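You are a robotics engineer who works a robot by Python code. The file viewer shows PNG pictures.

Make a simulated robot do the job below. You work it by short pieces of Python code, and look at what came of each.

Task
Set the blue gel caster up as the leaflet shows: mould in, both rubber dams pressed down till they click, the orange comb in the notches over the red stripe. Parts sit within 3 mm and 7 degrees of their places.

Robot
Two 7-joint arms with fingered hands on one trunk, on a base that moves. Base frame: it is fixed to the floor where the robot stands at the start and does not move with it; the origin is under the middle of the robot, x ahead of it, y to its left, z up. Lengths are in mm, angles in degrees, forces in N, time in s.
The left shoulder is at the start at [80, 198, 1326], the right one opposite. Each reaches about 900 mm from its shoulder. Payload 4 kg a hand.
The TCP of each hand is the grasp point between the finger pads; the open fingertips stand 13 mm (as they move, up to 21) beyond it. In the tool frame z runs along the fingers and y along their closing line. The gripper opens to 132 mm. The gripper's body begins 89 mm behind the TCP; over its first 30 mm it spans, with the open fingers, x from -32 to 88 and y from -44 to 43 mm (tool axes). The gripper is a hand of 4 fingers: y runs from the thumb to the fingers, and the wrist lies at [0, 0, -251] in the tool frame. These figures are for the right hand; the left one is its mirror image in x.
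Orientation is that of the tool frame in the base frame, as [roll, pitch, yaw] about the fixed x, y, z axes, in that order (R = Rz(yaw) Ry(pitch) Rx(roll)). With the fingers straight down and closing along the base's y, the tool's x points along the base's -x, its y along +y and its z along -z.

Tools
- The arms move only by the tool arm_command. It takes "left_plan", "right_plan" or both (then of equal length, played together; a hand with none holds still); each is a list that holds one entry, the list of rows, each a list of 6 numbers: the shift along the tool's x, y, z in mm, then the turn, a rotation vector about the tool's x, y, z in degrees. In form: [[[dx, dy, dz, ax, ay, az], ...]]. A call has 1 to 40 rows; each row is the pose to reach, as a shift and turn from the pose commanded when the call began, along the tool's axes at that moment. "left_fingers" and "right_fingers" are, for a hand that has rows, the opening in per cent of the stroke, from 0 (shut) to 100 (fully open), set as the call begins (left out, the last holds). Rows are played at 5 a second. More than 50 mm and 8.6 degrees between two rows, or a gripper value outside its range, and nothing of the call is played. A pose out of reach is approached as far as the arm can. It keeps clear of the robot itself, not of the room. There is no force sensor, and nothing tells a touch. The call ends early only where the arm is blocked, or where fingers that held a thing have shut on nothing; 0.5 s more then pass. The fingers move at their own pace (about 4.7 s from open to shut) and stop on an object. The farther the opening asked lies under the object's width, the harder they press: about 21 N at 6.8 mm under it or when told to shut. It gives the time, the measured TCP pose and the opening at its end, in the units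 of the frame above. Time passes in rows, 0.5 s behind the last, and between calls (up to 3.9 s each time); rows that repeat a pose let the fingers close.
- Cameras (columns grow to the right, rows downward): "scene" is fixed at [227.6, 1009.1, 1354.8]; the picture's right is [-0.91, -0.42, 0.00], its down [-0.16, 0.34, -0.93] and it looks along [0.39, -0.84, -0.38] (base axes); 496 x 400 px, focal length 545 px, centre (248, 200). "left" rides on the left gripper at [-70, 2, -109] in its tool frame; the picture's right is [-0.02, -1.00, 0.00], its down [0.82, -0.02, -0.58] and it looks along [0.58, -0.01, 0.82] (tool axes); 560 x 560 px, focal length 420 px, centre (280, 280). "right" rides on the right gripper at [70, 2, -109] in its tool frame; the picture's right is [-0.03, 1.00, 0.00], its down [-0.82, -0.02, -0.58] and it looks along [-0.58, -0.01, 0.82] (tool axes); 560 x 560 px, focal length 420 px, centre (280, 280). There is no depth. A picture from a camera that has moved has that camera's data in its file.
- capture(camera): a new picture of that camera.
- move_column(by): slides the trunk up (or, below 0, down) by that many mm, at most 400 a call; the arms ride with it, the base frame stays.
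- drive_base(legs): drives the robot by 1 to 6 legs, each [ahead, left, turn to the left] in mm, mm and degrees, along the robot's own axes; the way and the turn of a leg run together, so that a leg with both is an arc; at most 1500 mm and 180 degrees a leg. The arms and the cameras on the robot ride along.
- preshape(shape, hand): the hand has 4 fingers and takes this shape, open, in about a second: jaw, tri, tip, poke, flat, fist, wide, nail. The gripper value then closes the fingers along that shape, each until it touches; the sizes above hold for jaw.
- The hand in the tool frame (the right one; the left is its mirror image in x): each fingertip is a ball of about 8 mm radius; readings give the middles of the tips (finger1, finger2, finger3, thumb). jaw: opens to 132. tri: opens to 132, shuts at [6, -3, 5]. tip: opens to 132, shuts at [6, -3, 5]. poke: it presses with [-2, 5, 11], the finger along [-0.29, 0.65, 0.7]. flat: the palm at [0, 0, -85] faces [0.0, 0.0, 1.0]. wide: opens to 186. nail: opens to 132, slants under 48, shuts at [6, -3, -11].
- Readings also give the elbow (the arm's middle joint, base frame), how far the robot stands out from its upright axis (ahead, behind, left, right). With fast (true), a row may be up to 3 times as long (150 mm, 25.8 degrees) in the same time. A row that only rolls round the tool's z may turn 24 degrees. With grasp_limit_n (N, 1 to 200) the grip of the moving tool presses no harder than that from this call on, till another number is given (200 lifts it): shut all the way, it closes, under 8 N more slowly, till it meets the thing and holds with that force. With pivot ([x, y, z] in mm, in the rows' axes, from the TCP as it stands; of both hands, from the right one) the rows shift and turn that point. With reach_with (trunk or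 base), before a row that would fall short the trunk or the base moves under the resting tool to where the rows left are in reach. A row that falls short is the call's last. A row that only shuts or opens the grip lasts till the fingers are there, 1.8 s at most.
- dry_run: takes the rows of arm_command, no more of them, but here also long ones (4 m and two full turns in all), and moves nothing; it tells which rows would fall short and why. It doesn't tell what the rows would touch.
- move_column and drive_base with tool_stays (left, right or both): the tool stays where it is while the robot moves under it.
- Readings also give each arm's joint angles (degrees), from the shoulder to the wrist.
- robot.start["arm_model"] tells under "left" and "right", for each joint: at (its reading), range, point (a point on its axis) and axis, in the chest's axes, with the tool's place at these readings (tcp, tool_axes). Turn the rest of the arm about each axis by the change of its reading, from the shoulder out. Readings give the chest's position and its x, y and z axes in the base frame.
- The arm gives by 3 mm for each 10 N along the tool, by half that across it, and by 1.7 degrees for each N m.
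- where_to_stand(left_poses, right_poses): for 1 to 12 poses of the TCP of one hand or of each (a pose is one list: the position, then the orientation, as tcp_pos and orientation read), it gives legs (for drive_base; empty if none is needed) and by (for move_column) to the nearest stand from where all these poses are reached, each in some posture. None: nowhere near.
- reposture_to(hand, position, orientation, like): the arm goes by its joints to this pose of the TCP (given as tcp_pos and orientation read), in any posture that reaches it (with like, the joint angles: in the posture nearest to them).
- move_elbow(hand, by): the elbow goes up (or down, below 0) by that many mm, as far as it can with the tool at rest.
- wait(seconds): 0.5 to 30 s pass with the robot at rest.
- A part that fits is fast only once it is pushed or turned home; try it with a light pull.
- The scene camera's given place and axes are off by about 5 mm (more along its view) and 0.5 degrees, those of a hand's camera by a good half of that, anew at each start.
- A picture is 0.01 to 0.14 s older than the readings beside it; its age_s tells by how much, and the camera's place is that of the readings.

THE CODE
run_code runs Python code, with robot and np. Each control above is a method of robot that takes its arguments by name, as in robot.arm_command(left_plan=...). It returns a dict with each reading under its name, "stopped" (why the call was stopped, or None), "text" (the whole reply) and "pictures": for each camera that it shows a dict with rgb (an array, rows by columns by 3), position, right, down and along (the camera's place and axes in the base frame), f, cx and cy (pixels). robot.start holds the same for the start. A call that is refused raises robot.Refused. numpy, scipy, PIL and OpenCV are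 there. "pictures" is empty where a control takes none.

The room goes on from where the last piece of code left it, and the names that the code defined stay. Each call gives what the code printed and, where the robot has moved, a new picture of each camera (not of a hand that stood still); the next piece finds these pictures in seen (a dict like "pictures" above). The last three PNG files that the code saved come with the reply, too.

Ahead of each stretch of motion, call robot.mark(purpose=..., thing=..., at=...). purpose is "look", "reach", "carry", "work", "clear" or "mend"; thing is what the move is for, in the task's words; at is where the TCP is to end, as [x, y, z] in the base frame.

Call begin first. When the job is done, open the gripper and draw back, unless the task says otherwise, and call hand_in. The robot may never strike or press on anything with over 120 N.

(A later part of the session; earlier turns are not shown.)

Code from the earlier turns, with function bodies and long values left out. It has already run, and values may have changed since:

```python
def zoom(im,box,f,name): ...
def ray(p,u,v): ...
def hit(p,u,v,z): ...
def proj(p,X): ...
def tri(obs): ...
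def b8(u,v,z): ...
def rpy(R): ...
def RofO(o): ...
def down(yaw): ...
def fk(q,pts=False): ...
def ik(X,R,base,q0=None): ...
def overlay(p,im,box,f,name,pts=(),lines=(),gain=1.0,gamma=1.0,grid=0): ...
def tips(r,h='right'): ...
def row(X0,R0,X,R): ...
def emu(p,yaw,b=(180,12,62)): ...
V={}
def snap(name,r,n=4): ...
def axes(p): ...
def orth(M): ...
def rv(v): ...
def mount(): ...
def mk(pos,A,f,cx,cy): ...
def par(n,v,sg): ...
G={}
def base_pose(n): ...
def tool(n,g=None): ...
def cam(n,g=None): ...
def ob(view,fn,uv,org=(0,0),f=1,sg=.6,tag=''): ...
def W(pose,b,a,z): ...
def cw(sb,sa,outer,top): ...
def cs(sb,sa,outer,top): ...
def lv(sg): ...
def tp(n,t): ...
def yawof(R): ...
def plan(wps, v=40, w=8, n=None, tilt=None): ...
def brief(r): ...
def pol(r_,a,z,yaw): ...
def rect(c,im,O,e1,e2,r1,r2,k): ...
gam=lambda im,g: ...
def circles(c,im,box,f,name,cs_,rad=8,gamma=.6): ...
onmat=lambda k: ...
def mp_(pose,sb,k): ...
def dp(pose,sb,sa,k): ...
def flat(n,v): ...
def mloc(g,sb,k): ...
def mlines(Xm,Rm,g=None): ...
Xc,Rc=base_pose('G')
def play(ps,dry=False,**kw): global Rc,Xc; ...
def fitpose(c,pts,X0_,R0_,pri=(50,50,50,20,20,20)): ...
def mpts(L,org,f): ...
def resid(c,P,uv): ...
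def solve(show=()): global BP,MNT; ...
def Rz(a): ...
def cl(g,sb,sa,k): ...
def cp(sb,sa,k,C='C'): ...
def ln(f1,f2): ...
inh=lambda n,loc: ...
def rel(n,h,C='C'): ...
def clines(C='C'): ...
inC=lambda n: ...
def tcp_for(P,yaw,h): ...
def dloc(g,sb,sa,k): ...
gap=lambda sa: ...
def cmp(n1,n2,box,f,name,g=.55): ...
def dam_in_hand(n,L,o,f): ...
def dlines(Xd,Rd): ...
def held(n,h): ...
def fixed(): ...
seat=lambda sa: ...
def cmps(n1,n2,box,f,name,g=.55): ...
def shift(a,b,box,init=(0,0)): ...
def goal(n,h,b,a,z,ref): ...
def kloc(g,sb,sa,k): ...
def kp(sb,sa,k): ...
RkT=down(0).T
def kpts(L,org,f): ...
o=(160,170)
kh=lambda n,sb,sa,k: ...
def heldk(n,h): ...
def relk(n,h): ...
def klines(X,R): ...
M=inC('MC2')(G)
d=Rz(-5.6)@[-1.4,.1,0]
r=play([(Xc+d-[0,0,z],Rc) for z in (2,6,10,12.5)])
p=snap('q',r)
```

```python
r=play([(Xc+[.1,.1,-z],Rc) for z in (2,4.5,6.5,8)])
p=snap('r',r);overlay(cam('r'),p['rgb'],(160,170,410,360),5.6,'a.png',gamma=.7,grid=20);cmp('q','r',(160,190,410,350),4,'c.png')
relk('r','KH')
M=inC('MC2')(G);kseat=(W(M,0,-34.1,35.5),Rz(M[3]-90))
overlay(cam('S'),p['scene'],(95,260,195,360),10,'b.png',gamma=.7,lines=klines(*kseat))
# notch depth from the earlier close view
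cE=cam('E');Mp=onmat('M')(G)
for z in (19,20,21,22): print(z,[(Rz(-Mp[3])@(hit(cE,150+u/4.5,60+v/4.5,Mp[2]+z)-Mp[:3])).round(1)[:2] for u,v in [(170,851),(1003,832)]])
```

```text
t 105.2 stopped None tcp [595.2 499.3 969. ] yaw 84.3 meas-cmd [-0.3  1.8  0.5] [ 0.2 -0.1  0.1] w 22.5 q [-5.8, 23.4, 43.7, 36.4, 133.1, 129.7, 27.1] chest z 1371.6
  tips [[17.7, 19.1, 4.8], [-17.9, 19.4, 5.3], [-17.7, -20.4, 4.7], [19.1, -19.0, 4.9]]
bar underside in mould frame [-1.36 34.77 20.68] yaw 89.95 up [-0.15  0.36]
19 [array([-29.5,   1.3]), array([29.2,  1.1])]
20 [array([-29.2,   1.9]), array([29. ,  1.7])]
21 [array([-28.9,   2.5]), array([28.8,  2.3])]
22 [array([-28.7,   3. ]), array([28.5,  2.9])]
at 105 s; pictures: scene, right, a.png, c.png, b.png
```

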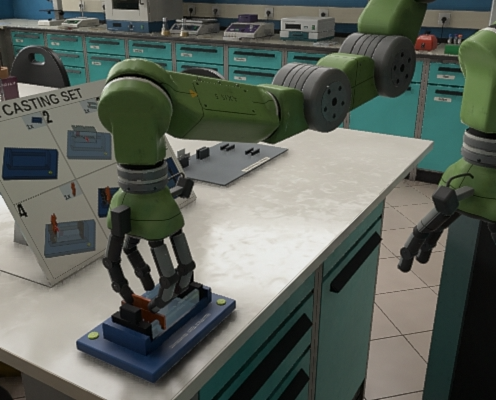

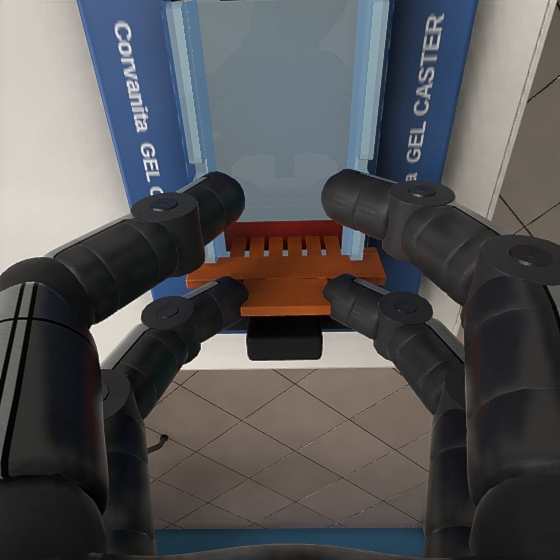

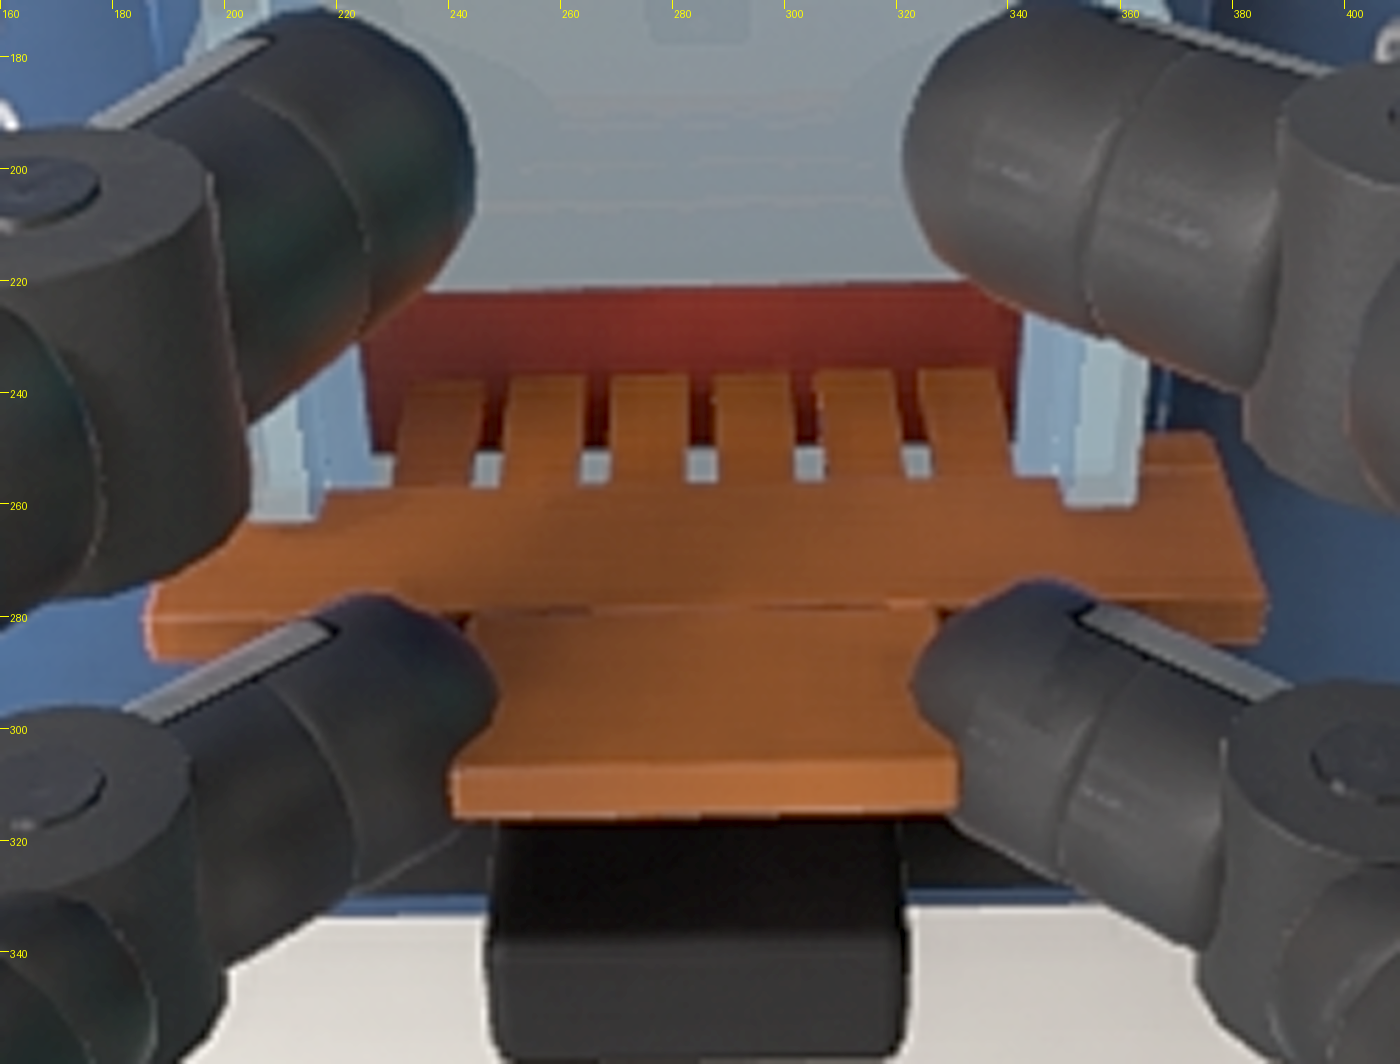

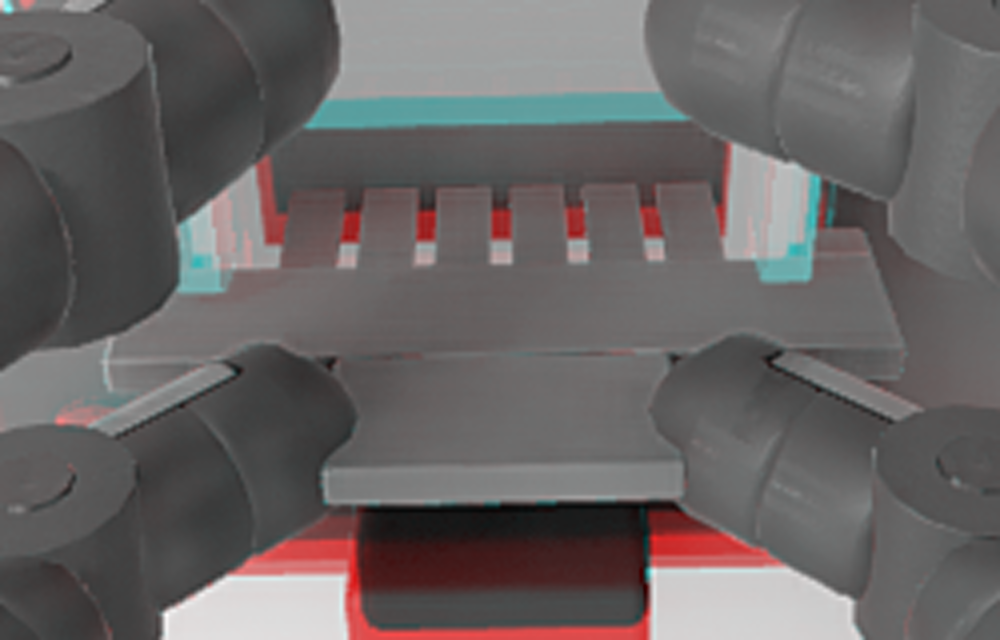

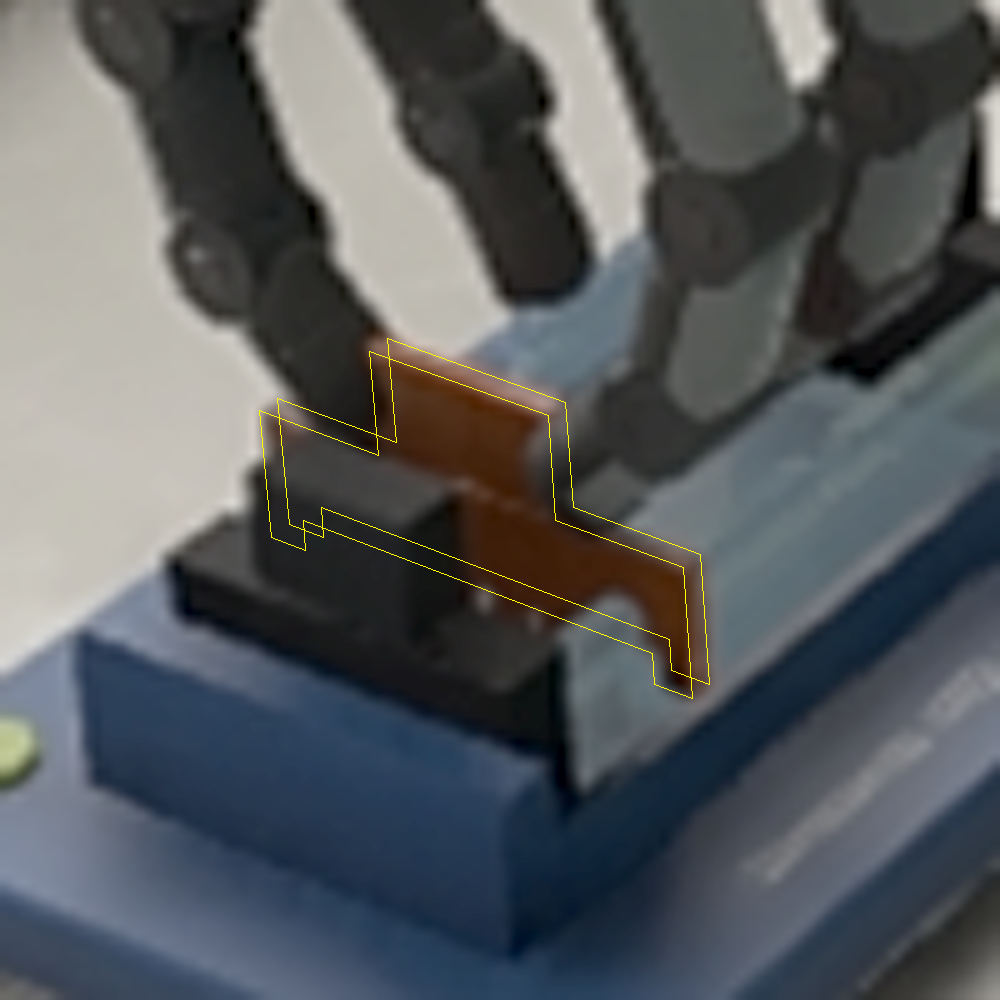

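```python
r=play([(Xc+[.2,0,-1.5],Rc)])
p=snap('s',r);print('comb moved',shift(V['r']['scene'],p['scene'],(148,310,168,332)),'hand',shift(V['r']['scene'],p['scene'],(104,200,180,250)))
robot.mark(purpose='clear',thing='orange comb',at=[596,498,1005])
r=play([(Xc+[0,0,z],Rc) for z in (.8,1.2,1.8,3,7,16,28,38)],right_fingers=40)
p=snap('t',r);overlay(cam('t'),p['rgb'],(160,170,410,360),5.6,'a.png',gamma=.7,grid=20)
overlay(cam('S'),p['scene'],(95,255,225,365),9,'b.png',gamma=.7,lines=klines(*kseat))
```

```text
t 105.8 stopped None tcp [595.3 499.5 968.9] yaw 84.3 meas-cmd [-0.4  2.   1.9] [ 0.2 -0.2  0.1] w 22.5 q [-5.8, 23.5, 43.5, 36.5, 133.3, 129.5, 27.2] chest z 1372.0
  tips [[17.7, 19.1, 4.8], [-17.9, 19.4, 5.3], [-17.7, -20.4, 4.7], [19.1, -19.0, 4.9]]
comb moved (array([-0.06,  0.02]), 0.997) hand (array([-0.02,  0.09]), 0.998)
t 109.1 stopped None tcp [ 596.5  496.5 1003.4] yaw 84.3 meas-cmd [ 0.8 -1.  -1.6] [0.1 0.  0.1] w 52.5 q [-5.8, 23.1, 49.4, 34.6, 128.5, 136.4, 22.5] chest z 1371.1
  tips [[17.9, 34.1, 6.0], [-17.5, 35.1, 5.8], [-17.4, -34.9, 4.7], [18.7, -34.3, 4.7]]
at 109 s; pictures: scene, right, a.png, b.png
```

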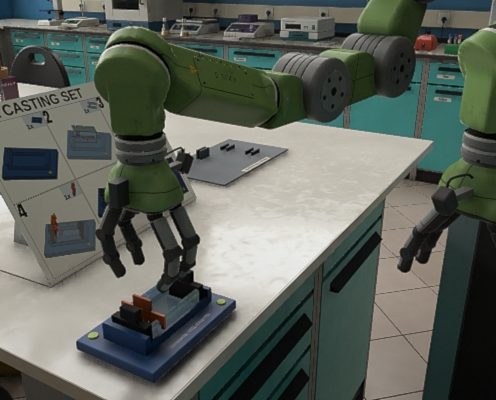

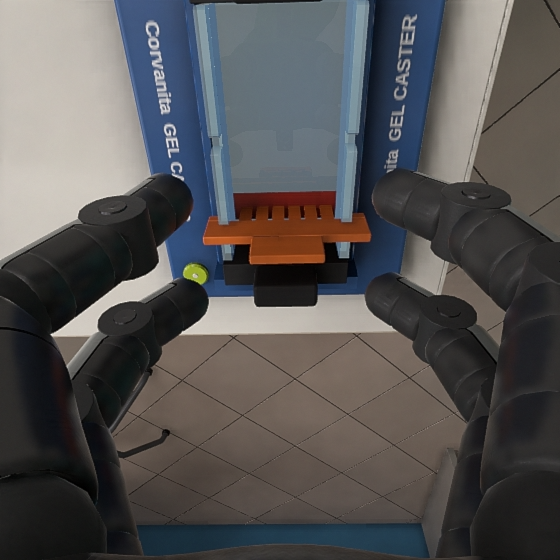

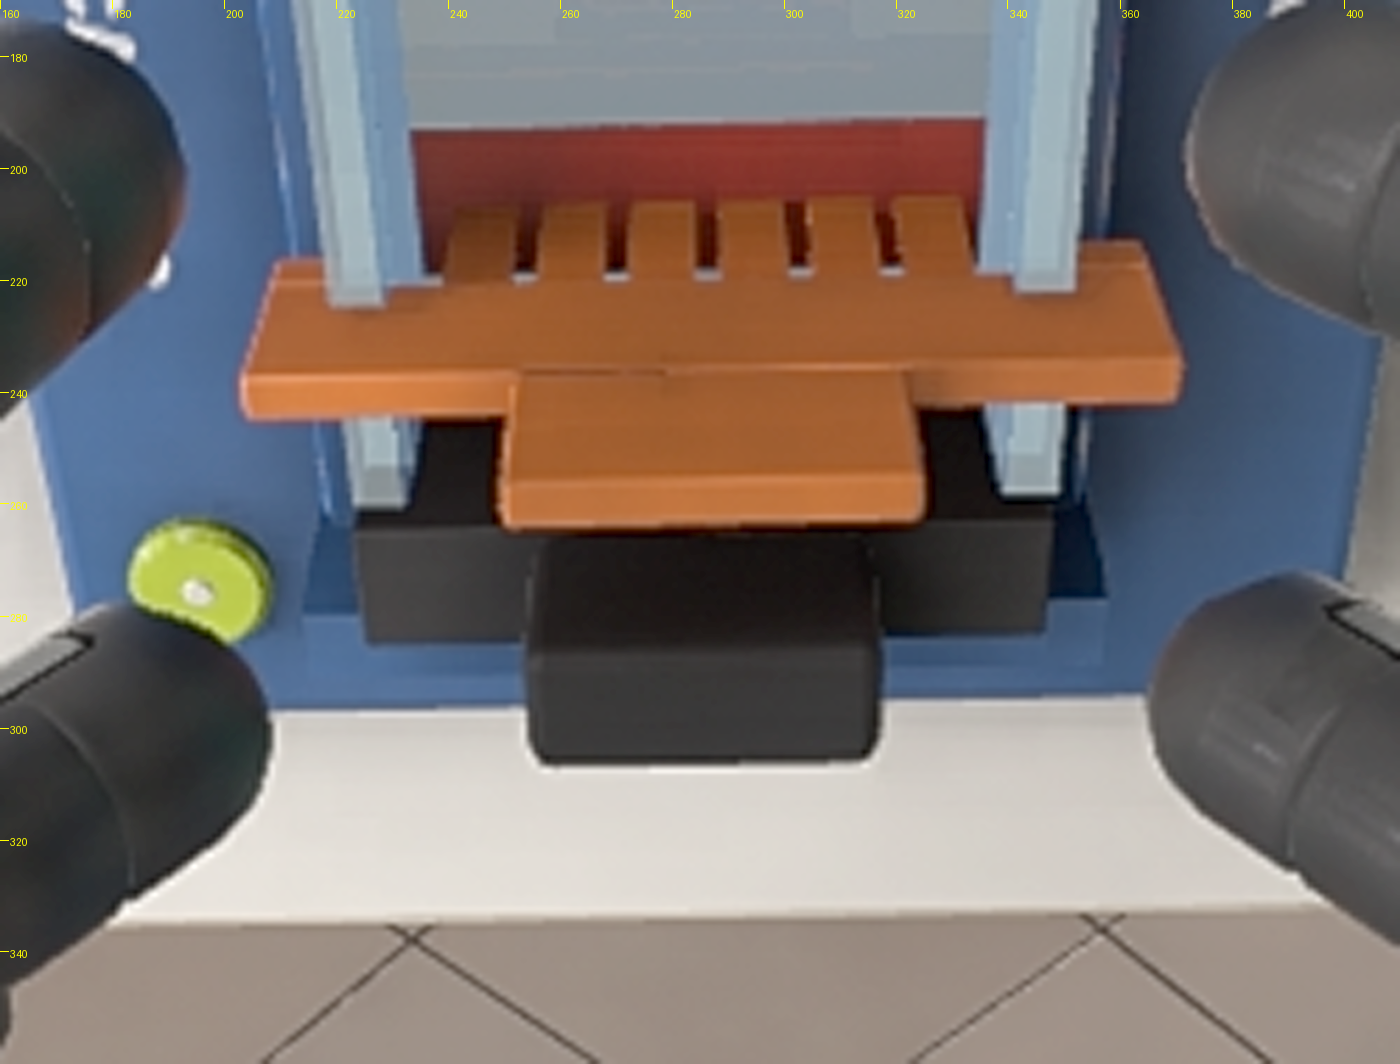

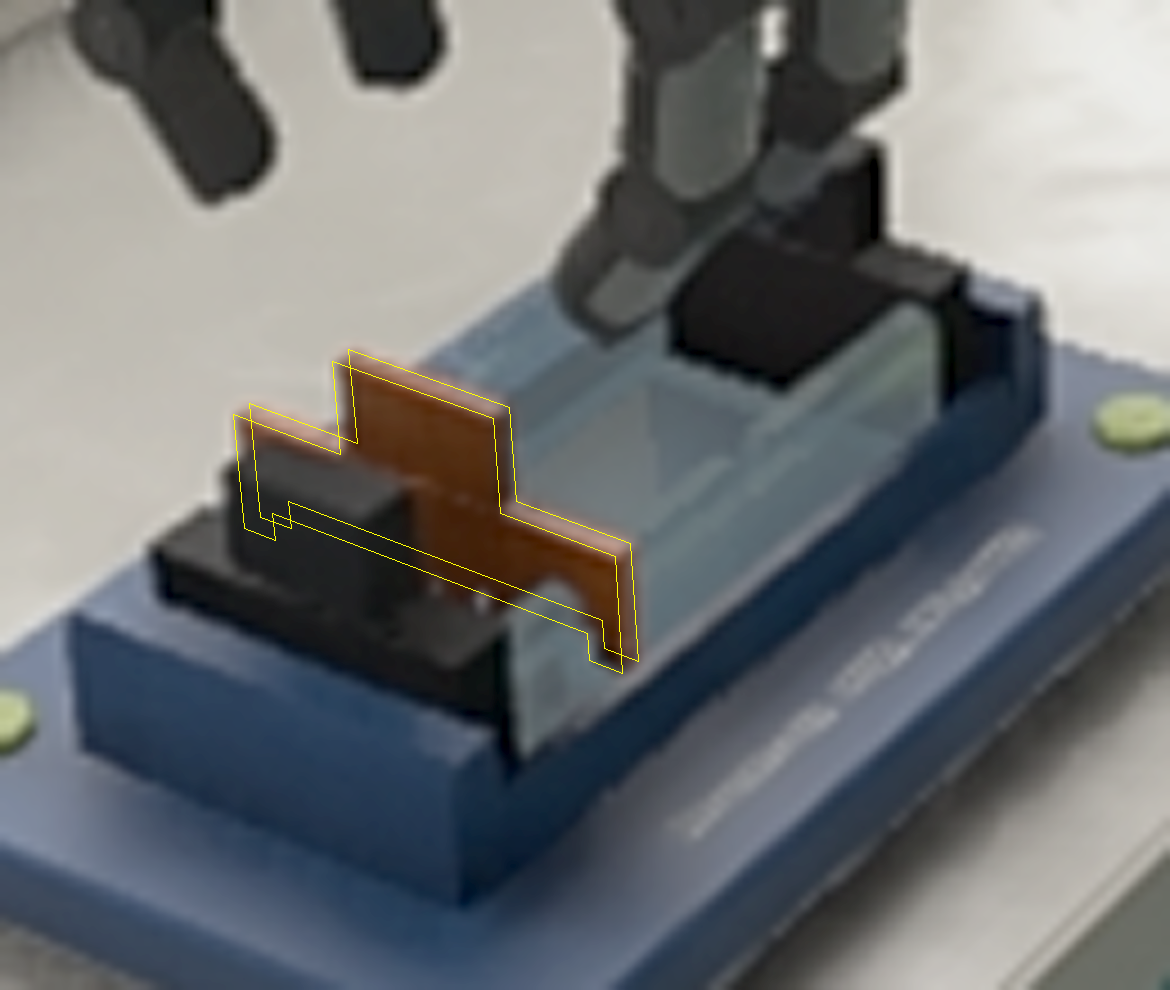

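```python
o=(160,170);f=5.6
for k,l_,r_ in [('s+',(328,307),(1077,291)),('ft',(355,509),(1059,495))]:
    ob('t',mp_(inC('MC2'),-1,k),l_,o,f);ob('t',mp_(inC('MC2'),1,k),r_,o,f)
ob('t',lv(1),(198,592),o,f);ob('t',cp(1,1,'wi'),(303,614),o,f);ob('t',cp(-1,1,'wi'),(1108,597),o,f)
solve(['MC2'])
Lk=[(-1,'bar',(240,376),(1185,356)),(1,'bar',(246,421),(1180,402)),(-1,'top',(499,482),(926,474)),(1,'top',(502,530),(924,522)),(-1,'ear',(277,261),(1142,240)),(-1,'root',(514,372),(909,365))]
Xk,Rk=fitpose(cam('t'),kpts(Lk,o,f),*kseat,pri=(5,5,5,8,8,8))
M=inC('MC2')(G);print('comb underside in mould',Rz(180-M[3])@(Xk+Rk@[0,0,-15]-M[:3]))
Xd,Rd=fitpose(cam('t'),[(dloc(G,sb,sa,'sh'),np.array(uv)/f+o) for sb,sa,uv in [(-1,-1,(355,531)),(-1,1,(1055,518)),(1,-1,(366,646)),(1,1,(1046,633))]],*seat(1),pri=(5,5,5,1,1,3))
print('dam1 in caster',Rz(5.62)@(Xd-G['C'][:3]))
robot.mark(purpose='clear',thing='gel caster',at=[545,335,1025])
r=play(plan([[590,470,1022,83],[545,335,1025,72]],v=30),right_fingers=100)
if r:
    p=snap('u',r);overlay(cam('S'),p['scene'],(65,245,250,390),6,'b.png',gamma=.7)
    cmps('0','u',(0,60,330,400),3.5,'c.png')
```

```text
rms 0.59 [(14, 'S', '', [0.1, -2.7]), (55, 'D', 'D1root', [0.3, -2.9]), (56, 'D', 'D1root', [0.7, -2.6]), (189, 'N', 's-', [-0.7, 2.5]), (306, 'T', 'und', [-3.0, -0.2])]
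mp [ 0.31 -1.1  -0.36] +- [0.37 0.25 0.43]
mr [-0.   -0.14 -0.05] +- [0.08 0.07 0.08]
ff [0.5  0.64] +- [1.   1.64]
MC2 [ -0.26   0.55   1.68 179.95] +- [0.19 0.25 0.27 0.09]
fit [597.55 515.25 957.01] [-0.04  0.04  0.09] sd [0.06 0.21 0.36 0.35 0.25 0.2 ] rms px 0.32
comb underside in mould [-0.67258653 33.18156306 22.02056619]
fit [600.68 537.45 919.64] [ 0.1  -0.23 -0.21] sd [0.4  0.67 0.64 0.89 0.85 0.61] rms px 0.13
dam1 in caster [ 0.04490232 56.13851253  1.32949354]
t 111.2 stopped None tcp [ 545.6  335.5 1024.7] yaw 71.8 meas-cmd [ 0.6  0.5 -0.3] [ 0.  -0.3  0.2] w 131.1 q [-3.8, -29.0, 89.1, 56.5, 111.4, 157.6, 15.9] chest z 1371.3
  tips [[17.9, 73.2, 5.3], [-18.0, 74.2, 5.4], [-18.6, -73.6, 4.3], [19.1, -73.3, 4.4]]
at 111 s; pictures: scene, right, b.png, c.png
```

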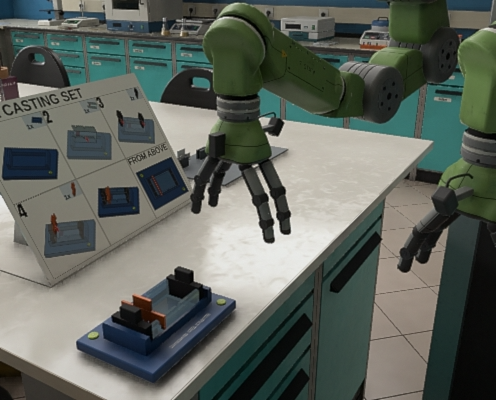

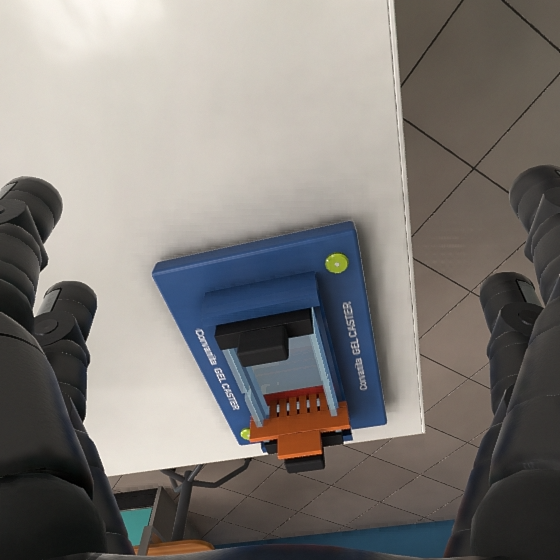

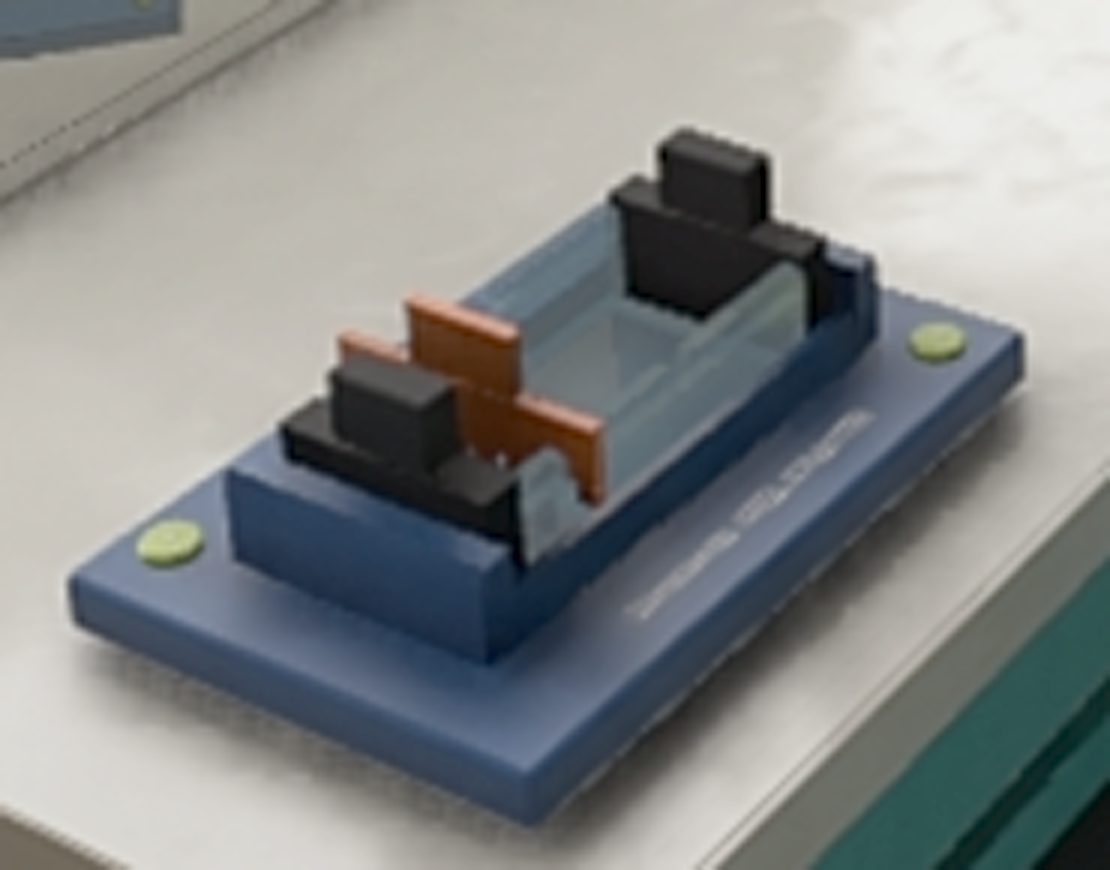

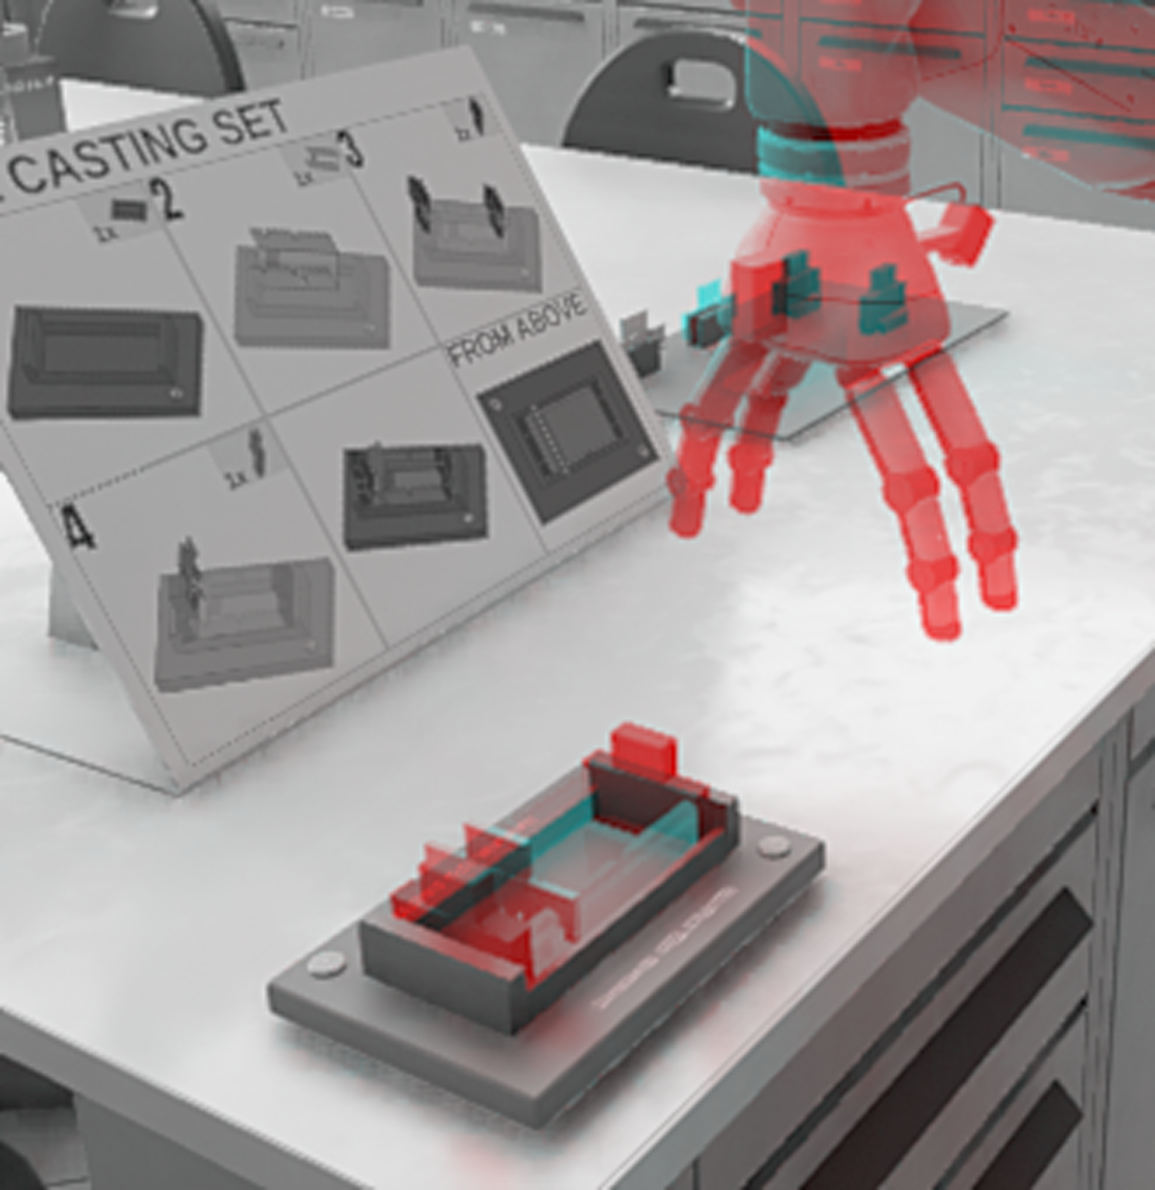

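```python
ob('u',lv(-1),(336.3,264),sg=.8);solve()
M=inC('MC2')(G);kseat=(W(M,0,-34.1,35.0),Rz(M[3]-90))
print('comb since seating',shift(V['s']['scene'],V['u']['scene'],(156,316,168,332)))
overlay(cam('u'),V['u']['rgb'],(190,250,380,485),6,'a.png',gamma=.6,lines=klines(*kseat)+dlines(*seat(-1))+mlines(M[:3],Rz(M[3])),pts=[lv(1)(G),lv(-1)(G)])
print('comb tab top by two cameras, in mould frame',Rz(180-M[3])@(tri([(cam('t'),160+712.7/5.6,170+502/5.6),(cam('S'),65+464/6,245+315/6)])[0]-M[:3]),'seated would be',[0,34.1,50.8])
```

```text
rms 0.59 [(14, 'S', '', [0.1, -2.7]), (55, 'D', 'D1root', [0.3, -2.9]), (56, 'D', 'D1root', [0.7, -2.6]), (189, 'N', 's-', [-0.7, 2.5]), (306, 'T', 'und', [-3.0, -0.2])]
mp [ 0.29 -1.11 -0.35] +- [0.37 0.25 0.43]
mr [ 0.01 -0.13 -0.06] +- [0.08 0.07 0.08]
ff [0.46 0.61] +- [1.   1.64]
comb since seating (array([0.17, 0.2 ]), 0.976)
comb tab top by two cameras, in mould frame [-0.74620049 33.79281931 51.79030703] seated would be [0, 34.1, 50.8]
at 111 s; pictures: a.png
```

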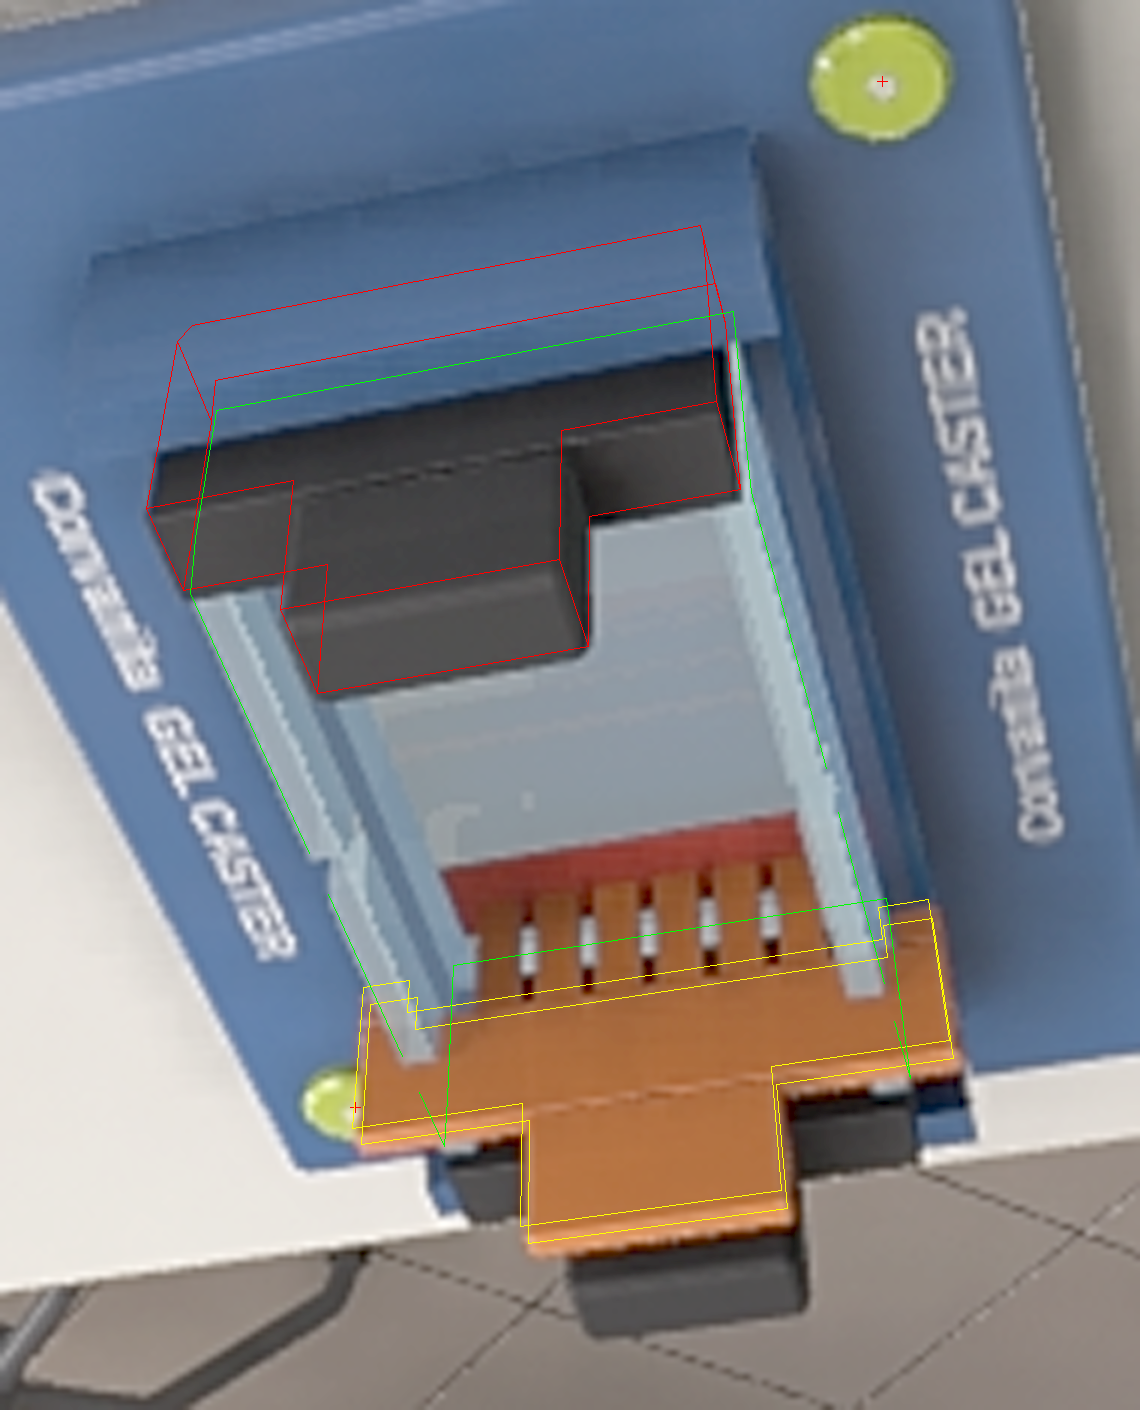

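Request:
hand_in()

```text
Handed in.
```

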